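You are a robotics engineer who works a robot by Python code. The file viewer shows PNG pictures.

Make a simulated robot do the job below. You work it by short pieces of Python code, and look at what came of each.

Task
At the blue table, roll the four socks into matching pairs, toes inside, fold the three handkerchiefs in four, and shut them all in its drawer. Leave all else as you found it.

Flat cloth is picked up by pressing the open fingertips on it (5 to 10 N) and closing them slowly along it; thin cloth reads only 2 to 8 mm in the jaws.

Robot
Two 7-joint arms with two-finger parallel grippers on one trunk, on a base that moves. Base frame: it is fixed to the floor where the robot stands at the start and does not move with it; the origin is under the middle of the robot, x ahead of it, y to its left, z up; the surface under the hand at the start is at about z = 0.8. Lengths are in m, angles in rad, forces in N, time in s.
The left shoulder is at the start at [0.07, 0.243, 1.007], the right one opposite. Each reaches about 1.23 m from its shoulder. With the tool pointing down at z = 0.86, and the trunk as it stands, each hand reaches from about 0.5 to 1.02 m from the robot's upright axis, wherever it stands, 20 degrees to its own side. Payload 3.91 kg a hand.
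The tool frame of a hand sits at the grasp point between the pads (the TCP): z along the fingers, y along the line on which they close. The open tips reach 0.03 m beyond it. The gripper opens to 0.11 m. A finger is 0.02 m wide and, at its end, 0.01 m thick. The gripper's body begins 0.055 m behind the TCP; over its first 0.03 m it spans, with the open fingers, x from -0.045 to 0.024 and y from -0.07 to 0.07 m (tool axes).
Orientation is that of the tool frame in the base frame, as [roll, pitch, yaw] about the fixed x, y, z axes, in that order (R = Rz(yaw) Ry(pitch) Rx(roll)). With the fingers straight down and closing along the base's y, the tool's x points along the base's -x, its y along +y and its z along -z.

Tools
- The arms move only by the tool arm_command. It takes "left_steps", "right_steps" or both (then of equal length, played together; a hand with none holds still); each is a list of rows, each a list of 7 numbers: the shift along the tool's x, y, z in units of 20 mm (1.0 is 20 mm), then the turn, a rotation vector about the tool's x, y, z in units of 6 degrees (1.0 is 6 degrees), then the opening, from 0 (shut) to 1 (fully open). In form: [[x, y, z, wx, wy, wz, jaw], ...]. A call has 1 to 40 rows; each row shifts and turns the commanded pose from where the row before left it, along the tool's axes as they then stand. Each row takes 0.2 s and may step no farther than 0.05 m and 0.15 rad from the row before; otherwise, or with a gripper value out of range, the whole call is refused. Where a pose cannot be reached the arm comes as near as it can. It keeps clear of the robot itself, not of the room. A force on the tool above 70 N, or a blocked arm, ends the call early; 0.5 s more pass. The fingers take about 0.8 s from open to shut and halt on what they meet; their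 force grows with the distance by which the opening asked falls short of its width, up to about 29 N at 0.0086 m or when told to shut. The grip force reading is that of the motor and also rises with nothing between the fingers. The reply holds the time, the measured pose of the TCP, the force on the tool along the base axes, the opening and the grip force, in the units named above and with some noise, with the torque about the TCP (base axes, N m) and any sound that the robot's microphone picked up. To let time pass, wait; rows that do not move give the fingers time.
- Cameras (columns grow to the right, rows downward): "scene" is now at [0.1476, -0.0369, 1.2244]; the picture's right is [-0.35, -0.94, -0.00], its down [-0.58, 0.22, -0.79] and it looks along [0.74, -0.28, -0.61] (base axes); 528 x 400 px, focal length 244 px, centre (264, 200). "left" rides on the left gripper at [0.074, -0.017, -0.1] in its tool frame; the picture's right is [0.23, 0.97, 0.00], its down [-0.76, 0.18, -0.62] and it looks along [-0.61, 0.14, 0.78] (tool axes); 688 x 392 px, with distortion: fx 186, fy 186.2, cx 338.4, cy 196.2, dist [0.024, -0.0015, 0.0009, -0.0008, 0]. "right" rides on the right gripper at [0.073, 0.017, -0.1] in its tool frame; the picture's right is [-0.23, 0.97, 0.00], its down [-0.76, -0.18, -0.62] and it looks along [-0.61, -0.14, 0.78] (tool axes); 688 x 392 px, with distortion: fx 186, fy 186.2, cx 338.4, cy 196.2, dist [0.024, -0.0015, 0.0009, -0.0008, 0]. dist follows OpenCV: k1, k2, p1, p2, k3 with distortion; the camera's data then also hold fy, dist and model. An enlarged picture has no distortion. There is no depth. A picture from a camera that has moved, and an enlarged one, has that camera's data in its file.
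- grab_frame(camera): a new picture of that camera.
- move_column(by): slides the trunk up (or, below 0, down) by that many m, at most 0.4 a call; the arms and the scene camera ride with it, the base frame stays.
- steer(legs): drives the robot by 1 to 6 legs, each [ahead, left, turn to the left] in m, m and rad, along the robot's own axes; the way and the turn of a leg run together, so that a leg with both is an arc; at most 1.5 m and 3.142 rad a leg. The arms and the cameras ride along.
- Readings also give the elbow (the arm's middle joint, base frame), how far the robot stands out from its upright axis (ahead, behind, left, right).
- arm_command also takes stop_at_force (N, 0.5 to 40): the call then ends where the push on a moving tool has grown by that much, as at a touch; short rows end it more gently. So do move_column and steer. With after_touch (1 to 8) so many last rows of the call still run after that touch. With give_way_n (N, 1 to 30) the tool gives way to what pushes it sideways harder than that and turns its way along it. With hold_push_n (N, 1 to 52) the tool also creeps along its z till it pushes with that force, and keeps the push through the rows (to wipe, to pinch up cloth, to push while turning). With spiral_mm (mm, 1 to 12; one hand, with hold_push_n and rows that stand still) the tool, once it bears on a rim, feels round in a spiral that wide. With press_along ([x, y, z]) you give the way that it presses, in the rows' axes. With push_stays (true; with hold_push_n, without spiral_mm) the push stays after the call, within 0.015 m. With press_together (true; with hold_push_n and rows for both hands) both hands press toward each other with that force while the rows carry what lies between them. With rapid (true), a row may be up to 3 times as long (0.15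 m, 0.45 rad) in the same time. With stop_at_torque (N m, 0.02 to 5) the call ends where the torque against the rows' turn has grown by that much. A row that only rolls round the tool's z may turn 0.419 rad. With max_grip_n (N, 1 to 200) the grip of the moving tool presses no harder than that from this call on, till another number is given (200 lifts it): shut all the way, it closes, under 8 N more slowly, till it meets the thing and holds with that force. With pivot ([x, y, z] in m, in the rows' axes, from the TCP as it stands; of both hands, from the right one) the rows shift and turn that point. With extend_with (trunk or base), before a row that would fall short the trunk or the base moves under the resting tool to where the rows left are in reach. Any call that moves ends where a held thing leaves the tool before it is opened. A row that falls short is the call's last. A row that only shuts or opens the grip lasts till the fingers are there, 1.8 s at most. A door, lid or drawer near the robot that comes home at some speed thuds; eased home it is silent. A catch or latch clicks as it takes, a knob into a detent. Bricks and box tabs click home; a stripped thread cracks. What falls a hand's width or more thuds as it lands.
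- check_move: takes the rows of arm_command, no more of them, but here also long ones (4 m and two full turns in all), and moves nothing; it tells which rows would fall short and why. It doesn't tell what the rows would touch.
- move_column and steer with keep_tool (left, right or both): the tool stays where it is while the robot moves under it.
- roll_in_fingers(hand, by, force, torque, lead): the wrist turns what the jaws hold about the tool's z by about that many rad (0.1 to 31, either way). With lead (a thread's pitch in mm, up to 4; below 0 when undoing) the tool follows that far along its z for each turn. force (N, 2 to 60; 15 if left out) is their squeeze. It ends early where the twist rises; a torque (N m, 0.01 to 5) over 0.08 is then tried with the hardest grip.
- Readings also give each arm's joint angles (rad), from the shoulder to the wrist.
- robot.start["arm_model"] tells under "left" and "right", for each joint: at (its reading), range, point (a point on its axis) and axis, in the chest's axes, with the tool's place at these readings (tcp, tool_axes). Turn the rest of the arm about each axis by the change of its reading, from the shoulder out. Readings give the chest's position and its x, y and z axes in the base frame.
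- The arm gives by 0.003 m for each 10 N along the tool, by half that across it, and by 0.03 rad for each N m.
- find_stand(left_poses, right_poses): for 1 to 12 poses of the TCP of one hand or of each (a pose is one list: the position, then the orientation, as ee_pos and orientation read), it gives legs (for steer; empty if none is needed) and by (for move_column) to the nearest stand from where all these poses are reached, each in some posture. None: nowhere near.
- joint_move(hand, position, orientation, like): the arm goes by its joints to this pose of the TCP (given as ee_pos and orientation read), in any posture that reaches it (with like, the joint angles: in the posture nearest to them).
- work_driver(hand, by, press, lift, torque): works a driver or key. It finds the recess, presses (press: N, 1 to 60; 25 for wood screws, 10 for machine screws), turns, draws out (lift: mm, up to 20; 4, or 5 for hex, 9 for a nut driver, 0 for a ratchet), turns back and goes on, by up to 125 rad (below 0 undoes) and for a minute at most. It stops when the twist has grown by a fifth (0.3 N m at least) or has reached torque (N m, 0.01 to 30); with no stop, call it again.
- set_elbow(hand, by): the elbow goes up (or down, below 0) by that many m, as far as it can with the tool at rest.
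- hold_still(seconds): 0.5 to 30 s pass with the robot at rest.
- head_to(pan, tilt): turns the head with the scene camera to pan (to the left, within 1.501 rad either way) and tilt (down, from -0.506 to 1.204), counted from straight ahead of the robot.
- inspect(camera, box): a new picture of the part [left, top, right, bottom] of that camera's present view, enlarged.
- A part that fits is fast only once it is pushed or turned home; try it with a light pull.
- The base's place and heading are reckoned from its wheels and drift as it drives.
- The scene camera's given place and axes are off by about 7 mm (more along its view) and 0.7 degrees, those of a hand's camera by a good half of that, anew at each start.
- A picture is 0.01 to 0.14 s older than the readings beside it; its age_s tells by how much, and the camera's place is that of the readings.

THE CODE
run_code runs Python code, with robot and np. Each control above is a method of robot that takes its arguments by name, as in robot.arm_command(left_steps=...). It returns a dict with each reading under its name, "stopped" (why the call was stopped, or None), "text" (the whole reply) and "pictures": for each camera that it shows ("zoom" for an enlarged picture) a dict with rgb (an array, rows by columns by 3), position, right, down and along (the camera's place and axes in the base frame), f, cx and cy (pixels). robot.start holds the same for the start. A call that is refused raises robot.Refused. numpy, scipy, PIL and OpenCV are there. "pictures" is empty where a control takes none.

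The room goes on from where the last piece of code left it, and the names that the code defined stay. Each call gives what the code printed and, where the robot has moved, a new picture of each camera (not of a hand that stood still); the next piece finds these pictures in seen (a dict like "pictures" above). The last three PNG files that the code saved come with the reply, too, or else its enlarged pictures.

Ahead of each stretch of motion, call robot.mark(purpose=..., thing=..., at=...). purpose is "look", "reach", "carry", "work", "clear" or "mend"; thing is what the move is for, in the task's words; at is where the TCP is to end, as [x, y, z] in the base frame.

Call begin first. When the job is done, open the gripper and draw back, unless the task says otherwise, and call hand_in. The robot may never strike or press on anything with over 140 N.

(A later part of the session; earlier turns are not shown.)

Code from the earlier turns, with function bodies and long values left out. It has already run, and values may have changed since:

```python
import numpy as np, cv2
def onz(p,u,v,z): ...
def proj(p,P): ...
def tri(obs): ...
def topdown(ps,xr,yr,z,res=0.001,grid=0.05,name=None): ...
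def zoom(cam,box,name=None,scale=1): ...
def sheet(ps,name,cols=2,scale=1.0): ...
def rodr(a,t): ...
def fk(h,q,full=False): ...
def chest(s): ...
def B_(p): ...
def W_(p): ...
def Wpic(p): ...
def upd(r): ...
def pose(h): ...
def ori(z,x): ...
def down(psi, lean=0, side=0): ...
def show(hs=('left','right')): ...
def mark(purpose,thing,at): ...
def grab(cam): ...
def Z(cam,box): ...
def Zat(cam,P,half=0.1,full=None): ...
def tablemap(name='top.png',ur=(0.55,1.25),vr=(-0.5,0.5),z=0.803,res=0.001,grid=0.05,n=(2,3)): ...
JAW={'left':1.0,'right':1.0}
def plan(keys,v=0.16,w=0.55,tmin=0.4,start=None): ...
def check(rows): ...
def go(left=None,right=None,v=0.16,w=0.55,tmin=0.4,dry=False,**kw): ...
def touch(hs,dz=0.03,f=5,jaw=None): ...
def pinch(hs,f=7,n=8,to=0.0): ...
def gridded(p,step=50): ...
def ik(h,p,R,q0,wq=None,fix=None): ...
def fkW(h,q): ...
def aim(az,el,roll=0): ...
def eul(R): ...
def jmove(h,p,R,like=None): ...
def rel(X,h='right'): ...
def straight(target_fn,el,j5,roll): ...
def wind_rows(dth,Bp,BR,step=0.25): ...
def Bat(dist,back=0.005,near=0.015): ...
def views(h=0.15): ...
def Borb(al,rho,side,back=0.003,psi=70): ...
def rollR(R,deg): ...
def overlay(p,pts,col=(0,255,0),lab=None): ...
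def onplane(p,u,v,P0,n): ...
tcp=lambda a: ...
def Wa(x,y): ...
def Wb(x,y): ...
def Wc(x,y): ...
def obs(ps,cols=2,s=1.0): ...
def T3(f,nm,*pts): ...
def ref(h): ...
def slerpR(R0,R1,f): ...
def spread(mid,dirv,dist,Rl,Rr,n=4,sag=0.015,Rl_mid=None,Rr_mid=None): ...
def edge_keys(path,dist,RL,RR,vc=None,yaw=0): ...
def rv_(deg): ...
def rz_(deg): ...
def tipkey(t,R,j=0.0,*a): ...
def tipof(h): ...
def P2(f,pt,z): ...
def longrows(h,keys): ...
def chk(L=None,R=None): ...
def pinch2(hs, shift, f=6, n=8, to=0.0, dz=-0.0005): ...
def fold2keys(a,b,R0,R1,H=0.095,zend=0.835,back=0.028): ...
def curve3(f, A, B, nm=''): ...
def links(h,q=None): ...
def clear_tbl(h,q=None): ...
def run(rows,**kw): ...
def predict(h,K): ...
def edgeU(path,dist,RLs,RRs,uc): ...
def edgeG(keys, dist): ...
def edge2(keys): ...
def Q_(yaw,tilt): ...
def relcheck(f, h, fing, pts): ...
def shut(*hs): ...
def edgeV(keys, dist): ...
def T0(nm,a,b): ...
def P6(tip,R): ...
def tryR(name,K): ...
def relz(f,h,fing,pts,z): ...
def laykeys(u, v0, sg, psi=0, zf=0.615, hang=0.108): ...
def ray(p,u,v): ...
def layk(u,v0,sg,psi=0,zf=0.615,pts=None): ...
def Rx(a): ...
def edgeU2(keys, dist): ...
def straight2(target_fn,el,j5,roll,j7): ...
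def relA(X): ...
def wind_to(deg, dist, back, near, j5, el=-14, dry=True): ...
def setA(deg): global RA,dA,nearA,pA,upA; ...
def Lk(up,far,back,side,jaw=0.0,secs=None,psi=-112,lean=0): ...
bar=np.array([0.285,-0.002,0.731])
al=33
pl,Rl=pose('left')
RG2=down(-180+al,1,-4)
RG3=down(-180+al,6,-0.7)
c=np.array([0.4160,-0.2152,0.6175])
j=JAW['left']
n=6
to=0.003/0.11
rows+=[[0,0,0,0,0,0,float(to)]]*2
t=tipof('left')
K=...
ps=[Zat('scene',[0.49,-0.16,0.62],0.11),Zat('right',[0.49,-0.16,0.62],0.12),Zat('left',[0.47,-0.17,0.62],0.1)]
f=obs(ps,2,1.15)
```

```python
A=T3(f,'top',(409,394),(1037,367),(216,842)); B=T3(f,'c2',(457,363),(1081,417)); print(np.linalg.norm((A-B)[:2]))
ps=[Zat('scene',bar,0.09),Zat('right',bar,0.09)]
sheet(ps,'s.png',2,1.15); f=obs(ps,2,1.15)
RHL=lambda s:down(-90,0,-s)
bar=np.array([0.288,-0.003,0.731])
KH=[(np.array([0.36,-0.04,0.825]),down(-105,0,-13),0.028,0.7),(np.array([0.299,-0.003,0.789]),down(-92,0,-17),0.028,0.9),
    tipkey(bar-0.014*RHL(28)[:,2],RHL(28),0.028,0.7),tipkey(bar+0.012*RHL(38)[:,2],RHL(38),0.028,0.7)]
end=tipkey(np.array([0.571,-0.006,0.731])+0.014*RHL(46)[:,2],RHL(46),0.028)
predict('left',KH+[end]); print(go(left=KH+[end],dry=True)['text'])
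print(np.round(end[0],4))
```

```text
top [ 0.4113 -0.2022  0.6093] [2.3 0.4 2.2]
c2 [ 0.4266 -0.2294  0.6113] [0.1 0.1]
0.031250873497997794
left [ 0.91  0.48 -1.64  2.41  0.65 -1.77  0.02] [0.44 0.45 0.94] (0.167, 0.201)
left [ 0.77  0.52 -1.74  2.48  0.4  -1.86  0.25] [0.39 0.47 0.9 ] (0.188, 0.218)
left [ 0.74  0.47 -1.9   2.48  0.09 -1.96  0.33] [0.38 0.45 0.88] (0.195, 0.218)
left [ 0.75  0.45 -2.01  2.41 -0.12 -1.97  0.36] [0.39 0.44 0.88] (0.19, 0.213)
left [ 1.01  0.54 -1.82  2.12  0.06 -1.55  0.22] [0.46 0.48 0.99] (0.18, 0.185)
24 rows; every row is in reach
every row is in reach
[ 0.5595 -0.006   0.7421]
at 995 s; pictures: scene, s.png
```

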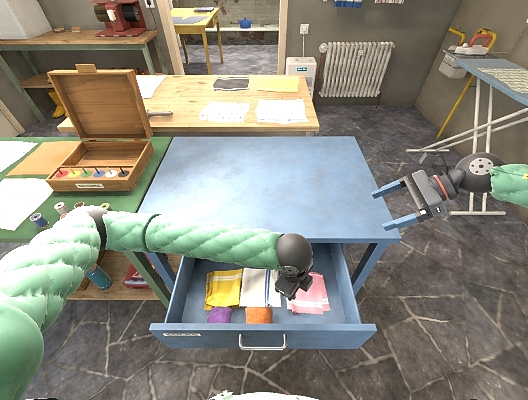

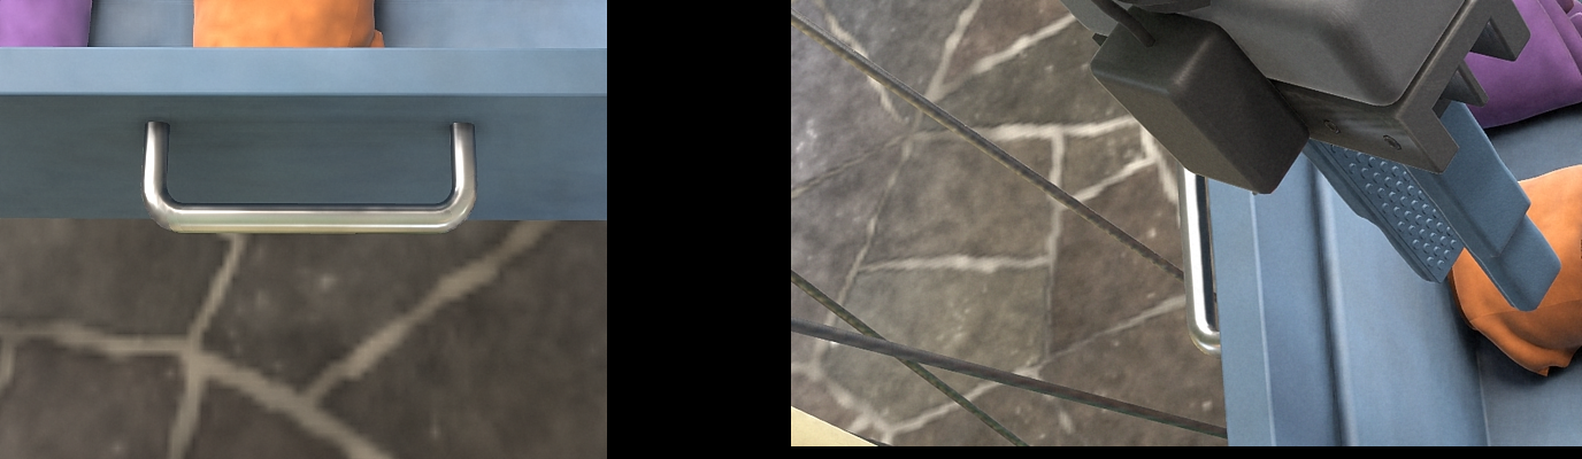

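```python
KH=[(np.array([0.36,-0.04,0.825]),down(-106,1,-12),0.028,0.7),(np.array([0.298,-0.004,0.795]),down(-93,0,-18),0.028,0.9),
    tipkey(bar-0.012*RHL(27)[:,2],RHL(27),0.028,0.8)]
mark('reach','drawer handle',bar-0.018*RHL(28)[:,2])
go(left=KH); show(['left'])
pts=[bar+[0,dv,0] for dv in(-0.04,0,0.04)]
ps=[overlay(Zat('left',bar,0.06),pts),overlay(Zat('right',bar,0.07),pts),overlay(Zat('scene',bar,0.09),pts)]
sheet(ps,'s.png',2,1.15); f=obs(ps,2,1.15)
```

```text
["left joints allow a turn about the tool's z of: [4.363, -3.84]", 'stops so far: 1']
left p [ 0.2684 -0.0041  0.7827] z [ 0.5  -0.   -0.86] x [-0.  1. -0.] w 0.0328 gf 12.7 F [ 5.3  0.2 42.2] q [ 0.77  0.45 -1.92  2.49  0.08 -1.99  0.36] elb [0.39 0.44 0.88]
t 998.0 stopped None
at 998 s; pictures: scene, left, s.png
```

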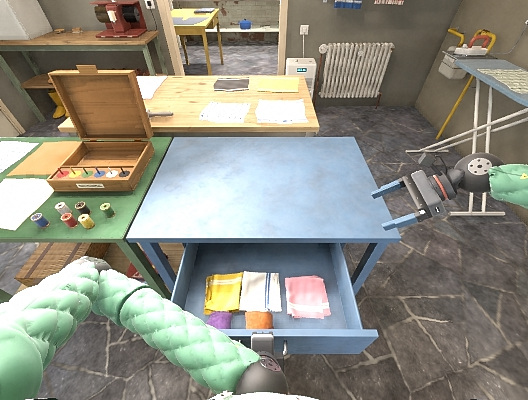

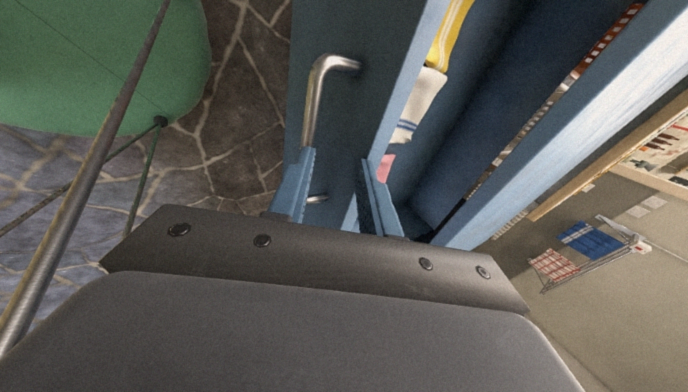

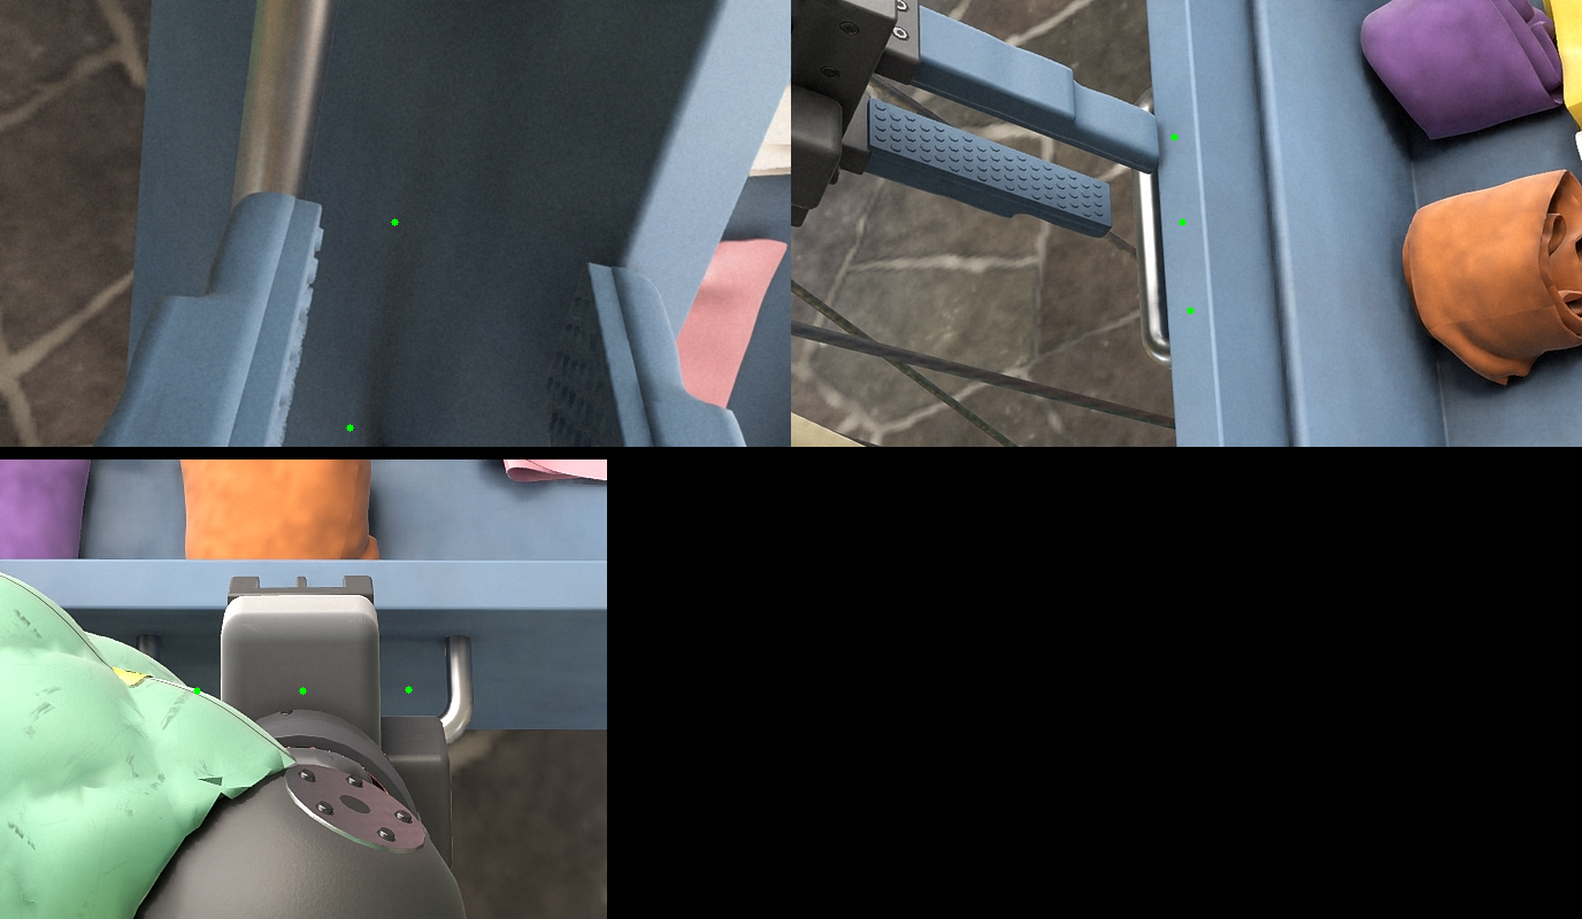

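```python
p,R=pose('left')
mark('mend','drawer front',p+[0,0,0.012])
d=RHL(27).T@np.array([0,0,0.024])/0.02/3
run({'left':[[*map(float,d),0,0,0,JAW['left']]]*3+[[0,0,0,0,0,0,JAW['left']]]*2}); show(['left'])
ps=[Z('left',[250,30,450,220]),Zat('right',[0.28,0,0.74],0.07),Zat('scene',[0.28,0,0.74],0.09)]
sheet(ps,'s.png',2,1.15); f=obs(ps,2,1.15)
```

```text
["left joints allow a turn about the tool's z of: [4.363, -1.745]", 'stops so far: 1']
left p [ 0.2689 -0.0026  0.792 ] z [ 0.46  0.   -0.89] x [0. 1. 0.] w 0.0285 gf 0.0 F [ 0.2 -0.3  0.2] q [ 0.78  0.45 -1.89  2.51  0.16 -1.99  0.36] elb [0.4  0.44 0.89]
t 999.9 stopped None
at 1000 s; pictures: scene, left, s.png
```

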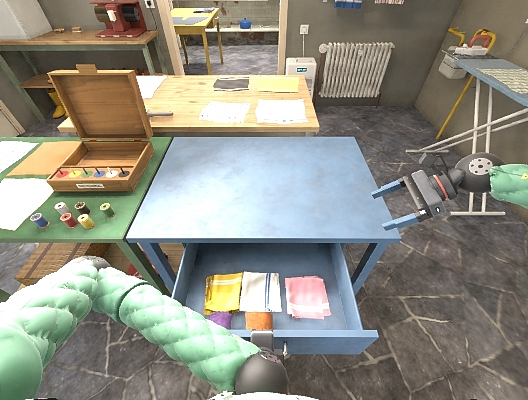

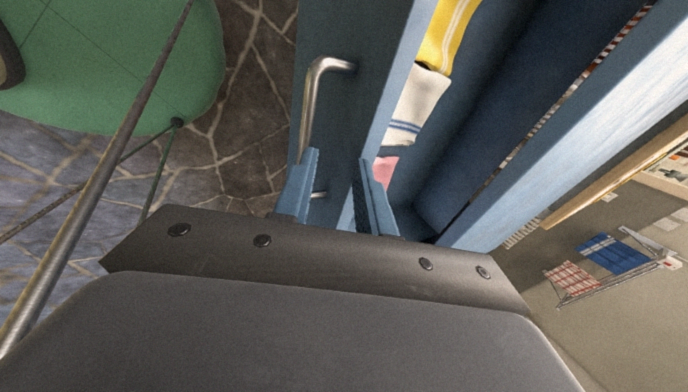

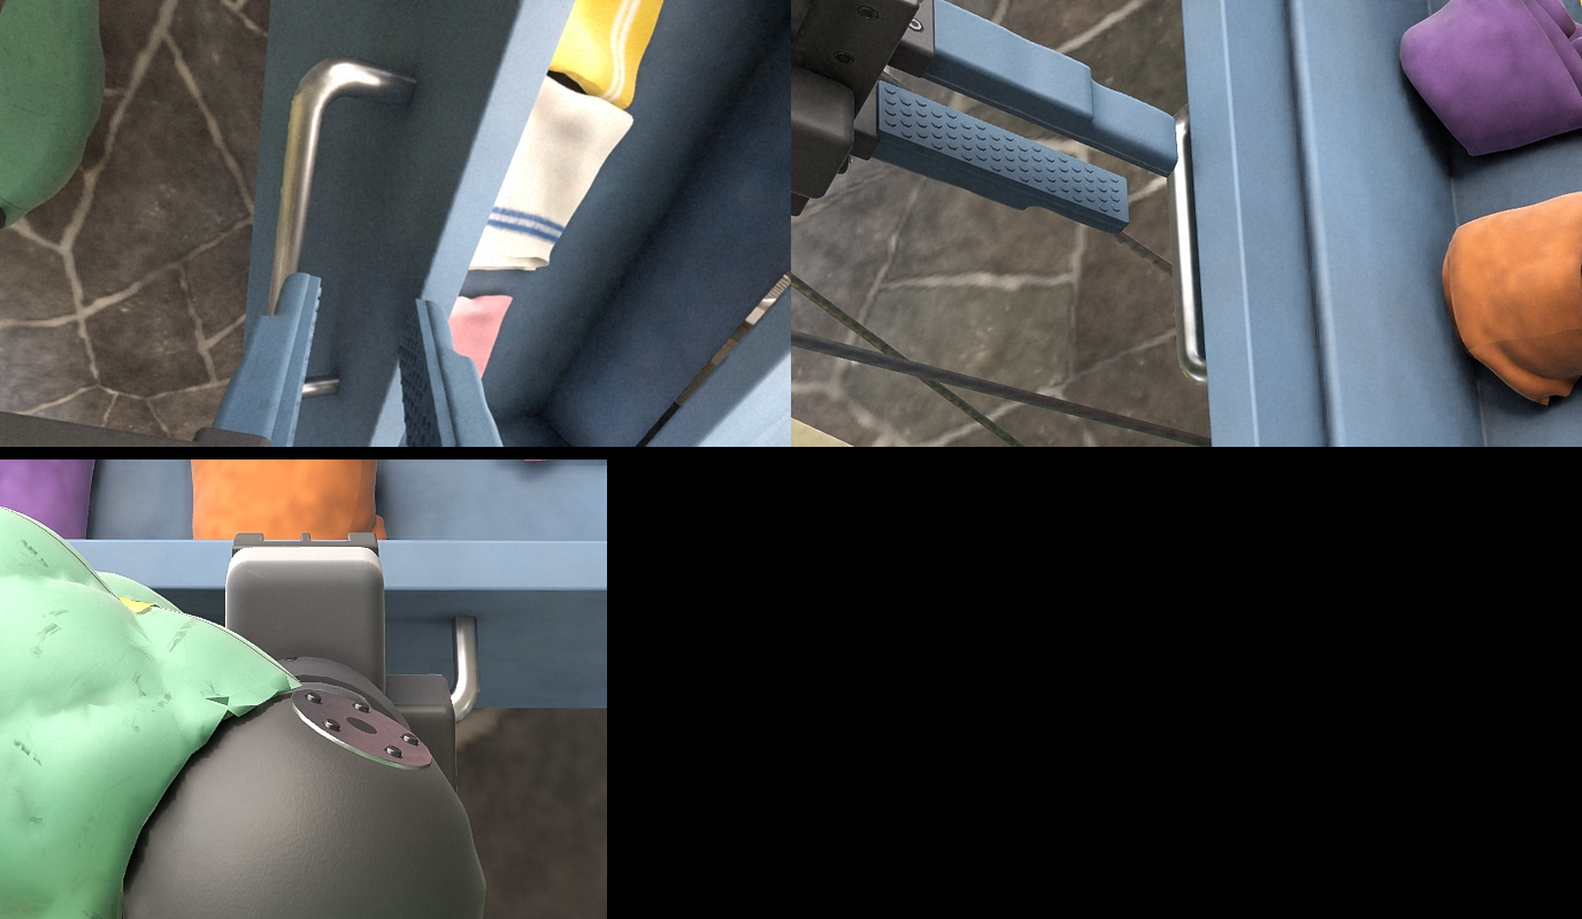

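```python
def line2(a,b):
    # crossing in the u-z plane of the rays of two pictures
    P=[];
    for (pic,x,y) in (a,b):
        X0=onz(pic,x,y,0.70); X1=onz(pic,x,y,0.76); P.append((X0[[0,2]],X1[[0,2]]-X0[[0,2]]))
    s=np.linalg.solve(np.c_[P[0][1],-P[1][1]],P[1][0]-P[0][0]); return P[0][0]+s[0]*P[0][1]
print('bar',line2(*f((296,210),(1186,270))),'z fixed',[np.round(onz(*o,0.731),4) for o in f((305,150),(287,265),(1183,220),(1191,340))])
print('panel edge',line2(*f((455,190),(1198,220))),[np.round(onz(*o,0.765),4) for o in f((455,190),(1198,220),(150,589))])
bar=np.array([0.271,-0.003,0.731])
R15=RHL(16)
KH=[tipkey(bar-0.030*R15[:,2],R15,0.028,0.8),tipkey(bar+0.013*R15[:,2],R15,0.028,1.0)]
predict('left',KH); print(go(left=KH,dry=True)['text'])
```

```text
bar [0.26932751 0.72612457] z fixed [array([0.2678, 0.0403, 0.731 ]), array([0.2665, 0.0021, 0.731 ]), array([0.2733, 0.0111, 0.731 ]), array([ 0.2726, -0.0427,  0.731 ])]
panel edge [0.30288931 0.76389017] [array([0.3019, 0.0426, 0.765 ]), array([ 0.3037, -0.0236,  0.765 ]), array([0.307, 0.056, 0.765])]
left [ 0.74  0.48 -1.8   2.51  0.36 -1.92  0.35] [0.38 0.46 0.88] (0.194, 0.219)
left [ 0.73  0.51 -1.83  2.44  0.32 -1.83  0.32] [0.37 0.47 0.88] (0.2, 0.227)
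9 rows; every row is in reach
every row is in reach
at 1000 s; pictures: scene
```

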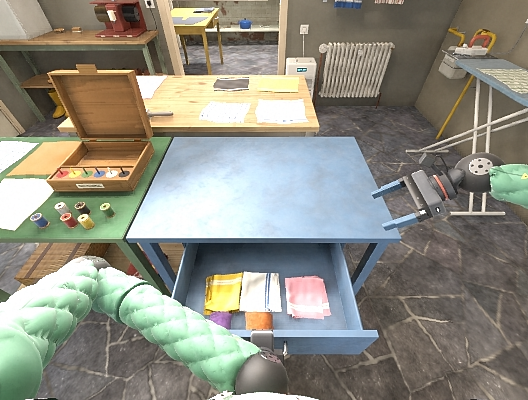

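```python
bar=np.array([0.269,-0.003,0.730])
KH=[tipkey(bar-0.030*R15[:,2],R15,0.028,0.8),tipkey(bar+0.013*R15[:,2],R15,0.028,1.0)]
mark('reach','drawer handle',KH[-1][0])
r=go(left=KH,stop_at_force=6); show(['left'])
ps=[Z('left',[250,30,450,220]),Zat('right',[0.28,0,0.74],0.07)]
sheet(ps,'s.png',2,1.15); f=obs(ps,2,1.15)
```

```text
["left joints allow a turn about the tool's z of: [4.189, -4.014]", 'stops so far: 1']
left p [ 0.2646 -0.0029  0.7459] z [ 0.27 -0.   -0.96] x [-0.  1. -0.] w 0.0285 gf 0.2 F [-0.2 -0.4  0.1] q [ 0.73  0.51 -1.82  2.44  0.32 -1.83  0.32] elb [0.37 0.47 0.88]
t 1002.8 stopped None
at 1003 s; pictures: scene, left, s.png
```

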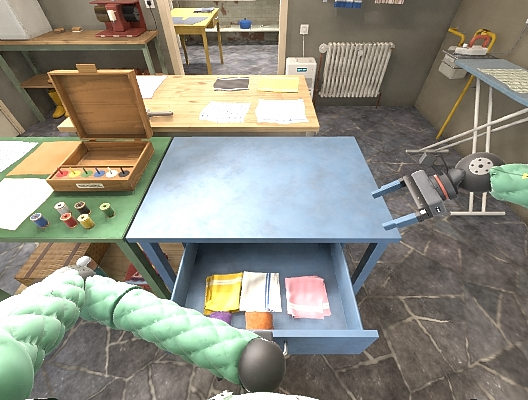

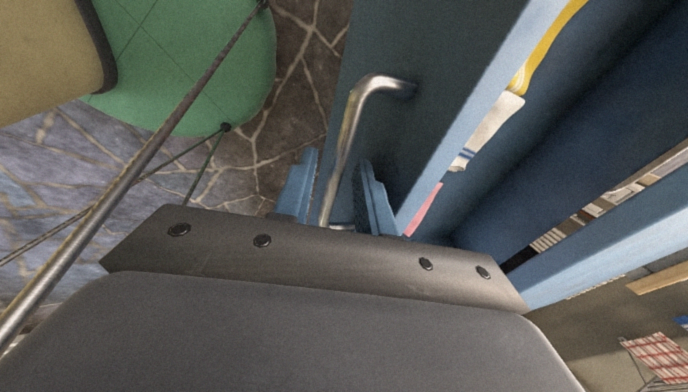

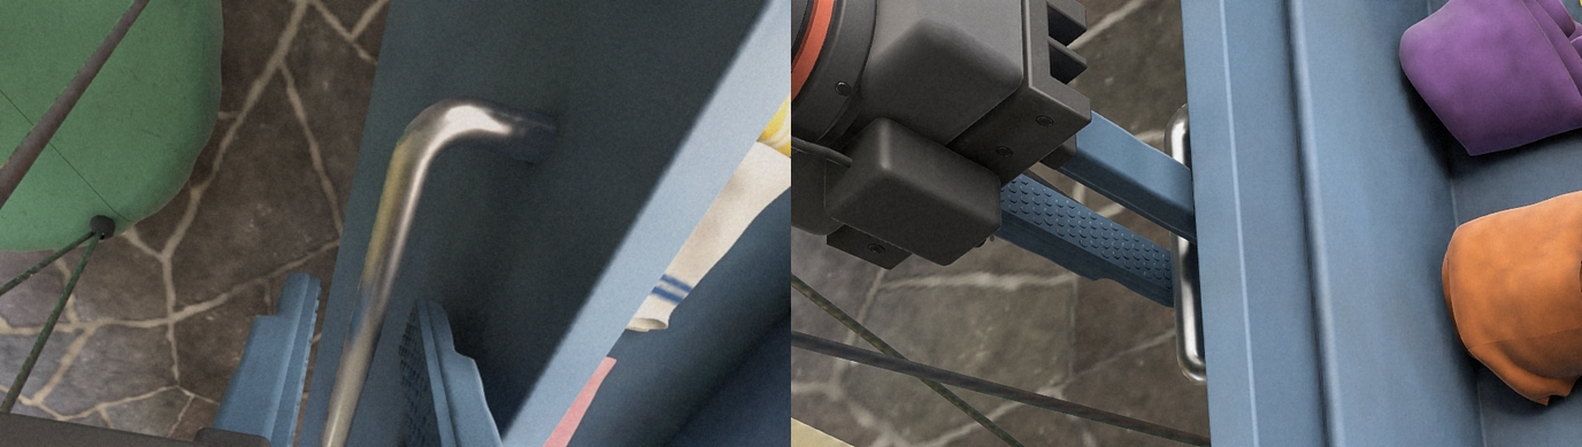

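```python
def HK(u,tilt,jaw,secs,dep=0.013):
    R=RHL(tilt); b=np.array([u,-0.003-0.003*(u-0.269)/0.3,0.7305]); return tipkey(b+dep*R[:,2],R,jaw,secs)
K=[HK(0.275,17,0.017,0.8),HK(0.33,24,0.017,1.0),HK(0.42,35,0.017,1.0),HK(0.51,44,0.017,1.0),HK(0.553,46,0.017,1.0)]
predict('left',K); r=go(left=K,dry=True)
assert 'every row is in reach' in r['text']
mark('work','drawer: push shut',(0.563,-0.006,0.742))
r=go(left=K[:3]+K[3:]); show(['left']); print([l for l in r['text'].split('\n') if 'sound' in l or 'hear' in l])
ps=[Z('left',[220,0,480,220]),Zat('scene',[0.57,0,0.74],0.2)]
sheet(ps,'s.png',2,1.15); f=obs(ps,2,1.15)
```

```text
left [ 0.74  0.51 -1.83  2.44  0.31 -1.83  0.32] [0.38 0.47 0.88] (0.199, 0.225)
left [ 0.79  0.52 -1.83  2.4   0.24 -1.8   0.29] [0.39 0.48 0.91] (0.186, 0.217)
left [ 0.88  0.54 -1.84  2.31  0.12 -1.73  0.25] [0.42 0.48 0.94] (0.179, 0.215)
left [ 0.95  0.54 -1.83  2.2   0.04 -1.64  0.23] [0.44 0.49 0.96] (0.182, 0.219)
left [ 0.97  0.54 -1.82  2.14  0.04 -1.58  0.21] [0.45 0.49 0.98] (0.185, 0.201)
24 rows; every row is in reach
["left joints allow a turn about the tool's z of: [4.014, -4.014]", 'stops so far: 1']
left p [ 0.5387 -0.0064  0.7417] z [ 0.72  0.   -0.7 ] x [-0.  1.  0.] w 0.0174 gf 3.3 F [-4.3 -1.8 -3.5] q [ 0.97  0.54 -1.81  2.14  0.04 -1.58  0.21] elb [0.45 0.48 0.97]
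t 1008.0 stopped None
[]
at 1008 s; pictures: scene, left, s.png
```

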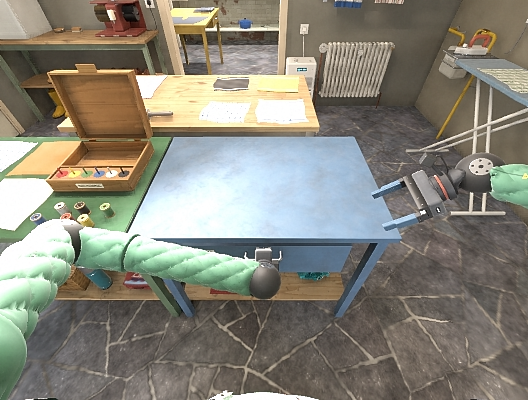

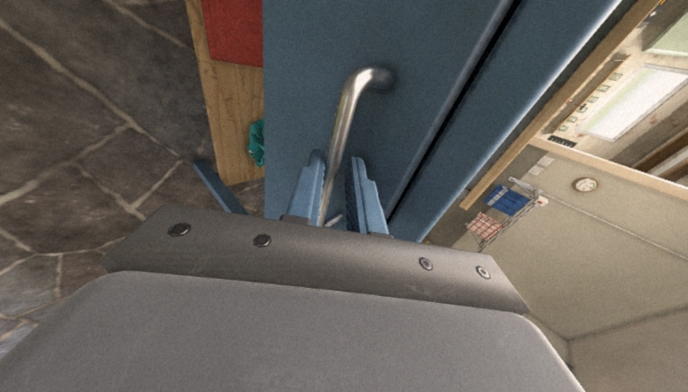

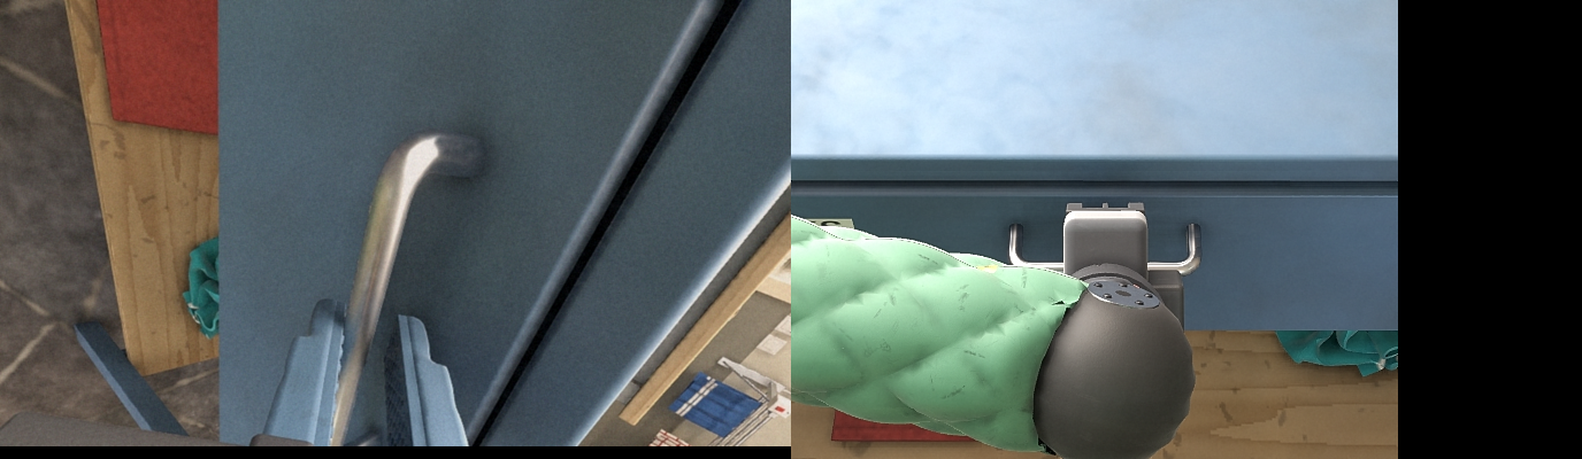

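```python
p,R=pose('left')
d=R.T@np.array([0.003,0,0])/0.02
r=run({'left':[[*map(float,d),0,0,0,JAW['left']]]*11},stop_at_force=8); show(['left']); print(r['text'][-500:])
ps=[Z('left',[220,0,480,220]),Zat('scene',[0.57,0,0.74],0.2)]
sheet(ps,'s.png',2,1.15); f=obs(ps,2,1.15)
```

```text
["left joints allow a turn about the tool's z of: [4.014, -4.189]", 'heard: click', 'stops so far: 1', "stopped in row 11 (left hand): the force on the tool changed by as much as was asked; the commanded pose now lies on the row's line, as far along as the tool got"]
left p [ 0.5642 -0.0064  0.7419] z [ 0.72  0.   -0.7 ] x [-0.  1.  0.] w 0.0173 gf 2.5 F [-3.7 -2.  -3. ] q [ 0.98  0.54 -1.79  2.11  0.06 -1.55  0.19] elb [0.45 0.49 0.98]
t 1011.1 stopped stopped in row 11 (left hand): the force on the tool changed by as much as was asked; the commanded pose now lies on the row's line, as far along as the tool got
of: [4.014, -4.189]
trunk travel left (down, up): [-0.698, 0.242]
robot x, y, heading: [-0.0187, 0.0046, -0.33]
stands out: [0.63, 0.27, 0.57, 0.86]
chest position: [-0.0114, -0.0022, 1.2525]
chest axes: [[0.9453, -0.3261, -0.007], [0.3262, 0.9453, 0.003], [0.0057, -0.0051, 1.0]]
head pan, tilt: [0.0, 0.799]
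heard: click
stops so far: 1
stopped in row 11 (left hand): the force on the tool changed by as much as was asked; the commanded pose now lies on the row's line, as far along as the tool got
at 1011 s; pictures: scene, left, s.png
```

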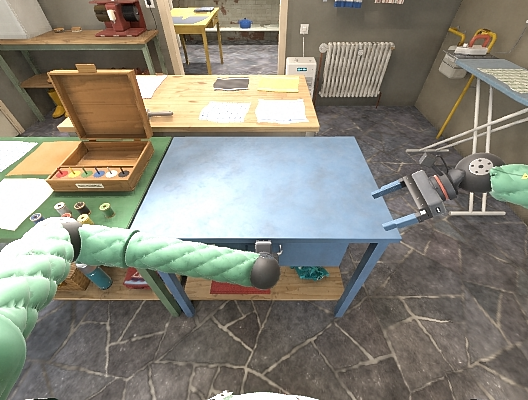

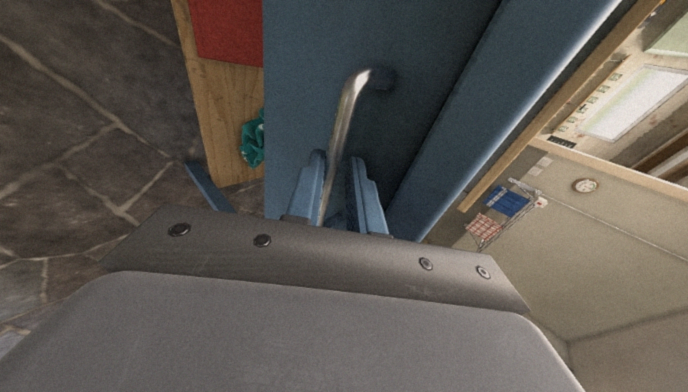

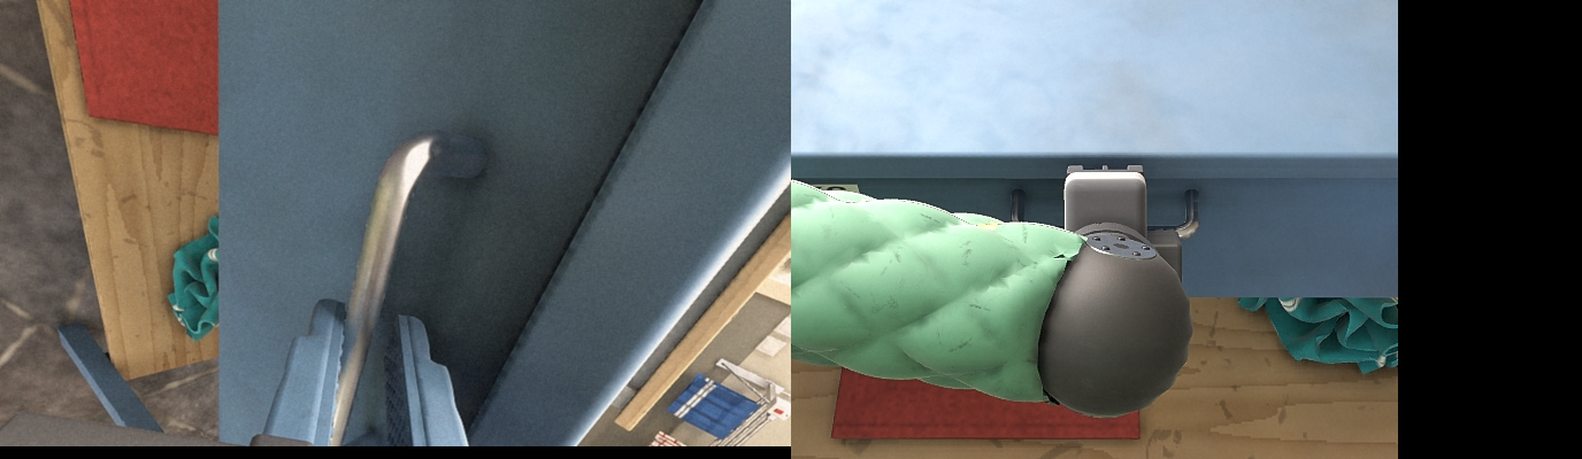

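```python
R46=RHL(46); p0=np.array([0.5600,-0.0064,0.742])
K=[(p0,R46,0.028,0.6),(p0-0.055*R46[:,2],R46,0.028,0.8),(np.array([0.475,0.04,0.86]),down(-88,0,-32),0.07,0.9),(np.array([0.48,0.20,0.96]),down(-80,8,-14),0.11,1.3)]
predict('left',K); r=go(left=K,dry=True)
assert 'every row is in reach' in r['text']
mark('clear','drawer handle',K[-1][0])
r=go(left=K); show()
ps=[Z('scene',[120,200,410,340]),Zat('right',[0.6,0,0.74],0.25),Zat('left',[0.6,0,0.74],0.25),Z('scene',[0,60,200,250])]
sheet(ps,'s.png',2,1.1); f=obs(ps,2,1.1)
```

```text
left [ 0.98  0.55 -1.79  2.11  0.05 -1.55  0.19] [0.45 0.49 0.98] (0.179, 0.184)
left [ 0.98  0.55 -1.79  2.23  0.05 -1.66  0.2 ] [0.45 0.49 0.98] (0.189, 0.224)
left [ 1.03  0.65 -1.65  2.42  0.42 -1.75  0.18] [0.44 0.54 1.02] (0.227, 0.26)
left [ 1.06  1.1  -1.32  2.51  1.03 -1.49  0.  ] [0.3  0.7  1.13] (0.378, 0.378)
18 rows; left hand would fall short: row 16, 17 (row 16: joint 4 at its end (1 is at the shoulder); short by 0.023 m and 0.035 rad; the last pose is in reach with the trunk moved by 0.05 m; with extend_with the robot looks for a place from which the rows are in reach)
Traceback (most recent call last):
  File "code376", line 4, in <module>
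    assert 'every row is in reach' in r['text']
           ^^^^^^^^^^^^^^^^^^^^^^^^^^^^^^^^^^^^
AssertionError
at 1011 s; pictures: scene
```

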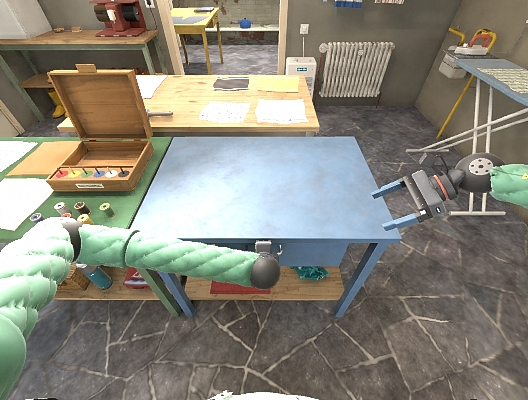

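```python
K=[(p0,R46,0.028,0.6),(p0-0.055*R46[:,2],R46,0.028,0.8),(np.array([0.49,0.03,0.86]),down(-88,0,-32),0.07,0.9),(np.array([0.55,0.20,0.97]),down(-84,10,-10),0.11,1.4)]
predict('left',K); r=go(left=K,dry=True)
assert 'every row is in reach' in r['text']
mark('clear','drawer handle',K[-1][0])
r=go(left=K); show()
ps=[Z('scene',[120,200,410,340]),Zat('right',[0.6,0,0.74],0.25),Zat('left',[0.6,0,0.74],0.25),Z('scene',[0,60,200,250])]
sheet(ps,'s.png',2,1.1); f=obs(ps,2,1.1)
```

```text
left [ 0.98  0.55 -1.79  2.11  0.05 -1.55  0.19] [0.45 0.49 0.98] (0.179, 0.184)
left [ 0.98  0.55 -1.79  2.23  0.05 -1.66  0.2 ] [0.45 0.49 0.98] (0.189, 0.224)
left [ 1.04  0.63 -1.64  2.39  0.44 -1.74  0.16] [0.45 0.53 1.02] (0.224, 0.257)
left [ 1.15  1.08 -1.33  2.37  1.19 -1.41 -0.18] [0.32 0.7  1.14] (0.368, 0.367)
19 rows; every row is in reach
["left joints allow a turn about the tool's z of: [2.793, -3.491]", 'stops so far: 1']
left p [0.5493 0.1999 0.971 ] z [ 0.2  -0.15 -0.97] x [-0.1   0.98 -0.18] w 0.1094 gf 0.1 F [-0.2 -0.5  0.1] q [ 1.15  1.08 -1.33  2.37  1.19 -1.41 -0.17] elb [0.32 0.7  1.14]
right p [ 0.5401 -0.3298  1.    ] z [ 0.05  0.78 -0.62] x [0.04 0.62 0.79] w 0.1 gf 0.2 F [-0.  -0.5 -0.5] q [ 1.26  1.46 -1.52  2.19 -0.92  0.83 -1.18] elb [ 0.14 -0.78  1.23]
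t 1015.8 stopped None
at 1016 s; pictures: scene, left, s.png
```

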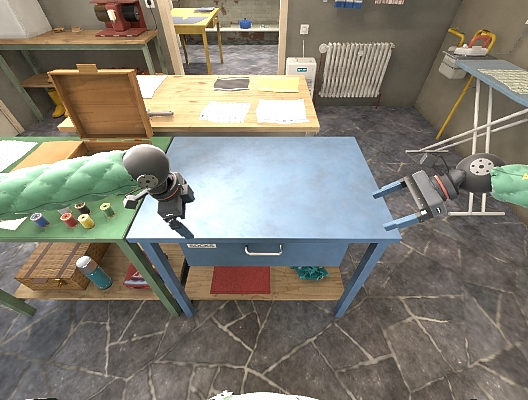

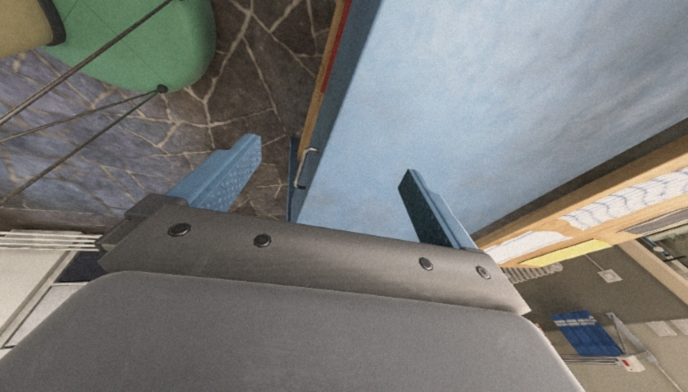

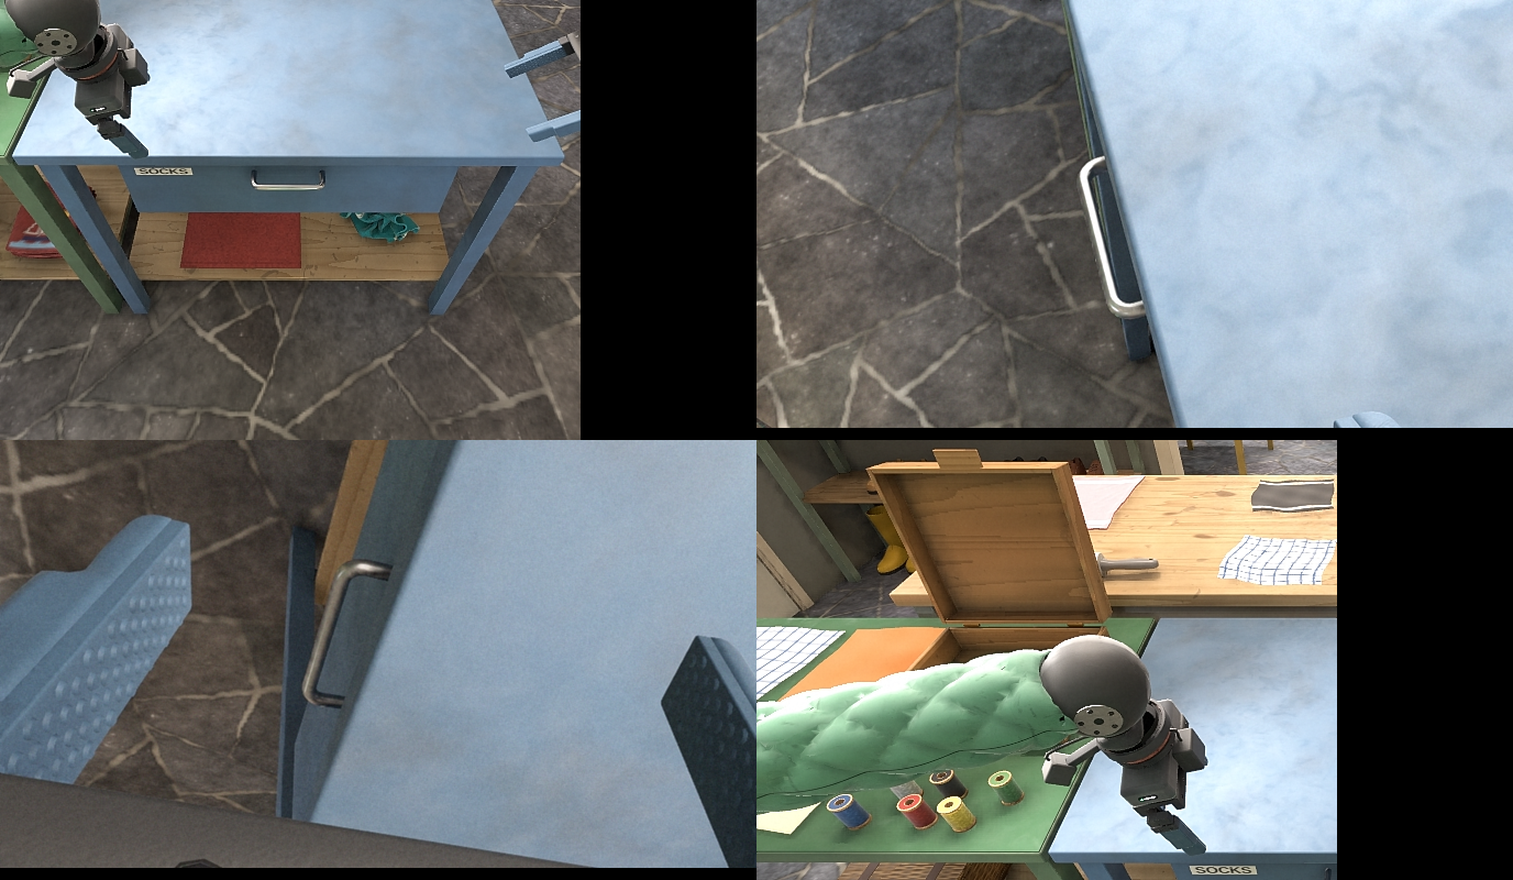

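```python
print([np.round(onz(*o,0.731),4) for o in f((289,188),(1090,205),(1112,290),(335,600),(313,680))])
```

```text
[array([ 0.5699, -0.0074,  0.731 ]), array([0.574, 0.024, 0.731]), array([ 0.5737, -0.0461,  0.731 ]), array([0.5668, 0.0309, 0.731 ]), array([ 0.5675, -0.042 ,  0.731 ])]
at 1016 s; pictures: none, as the robot has not moved
```

Request:
hand_in()

```text
Handed in.
```

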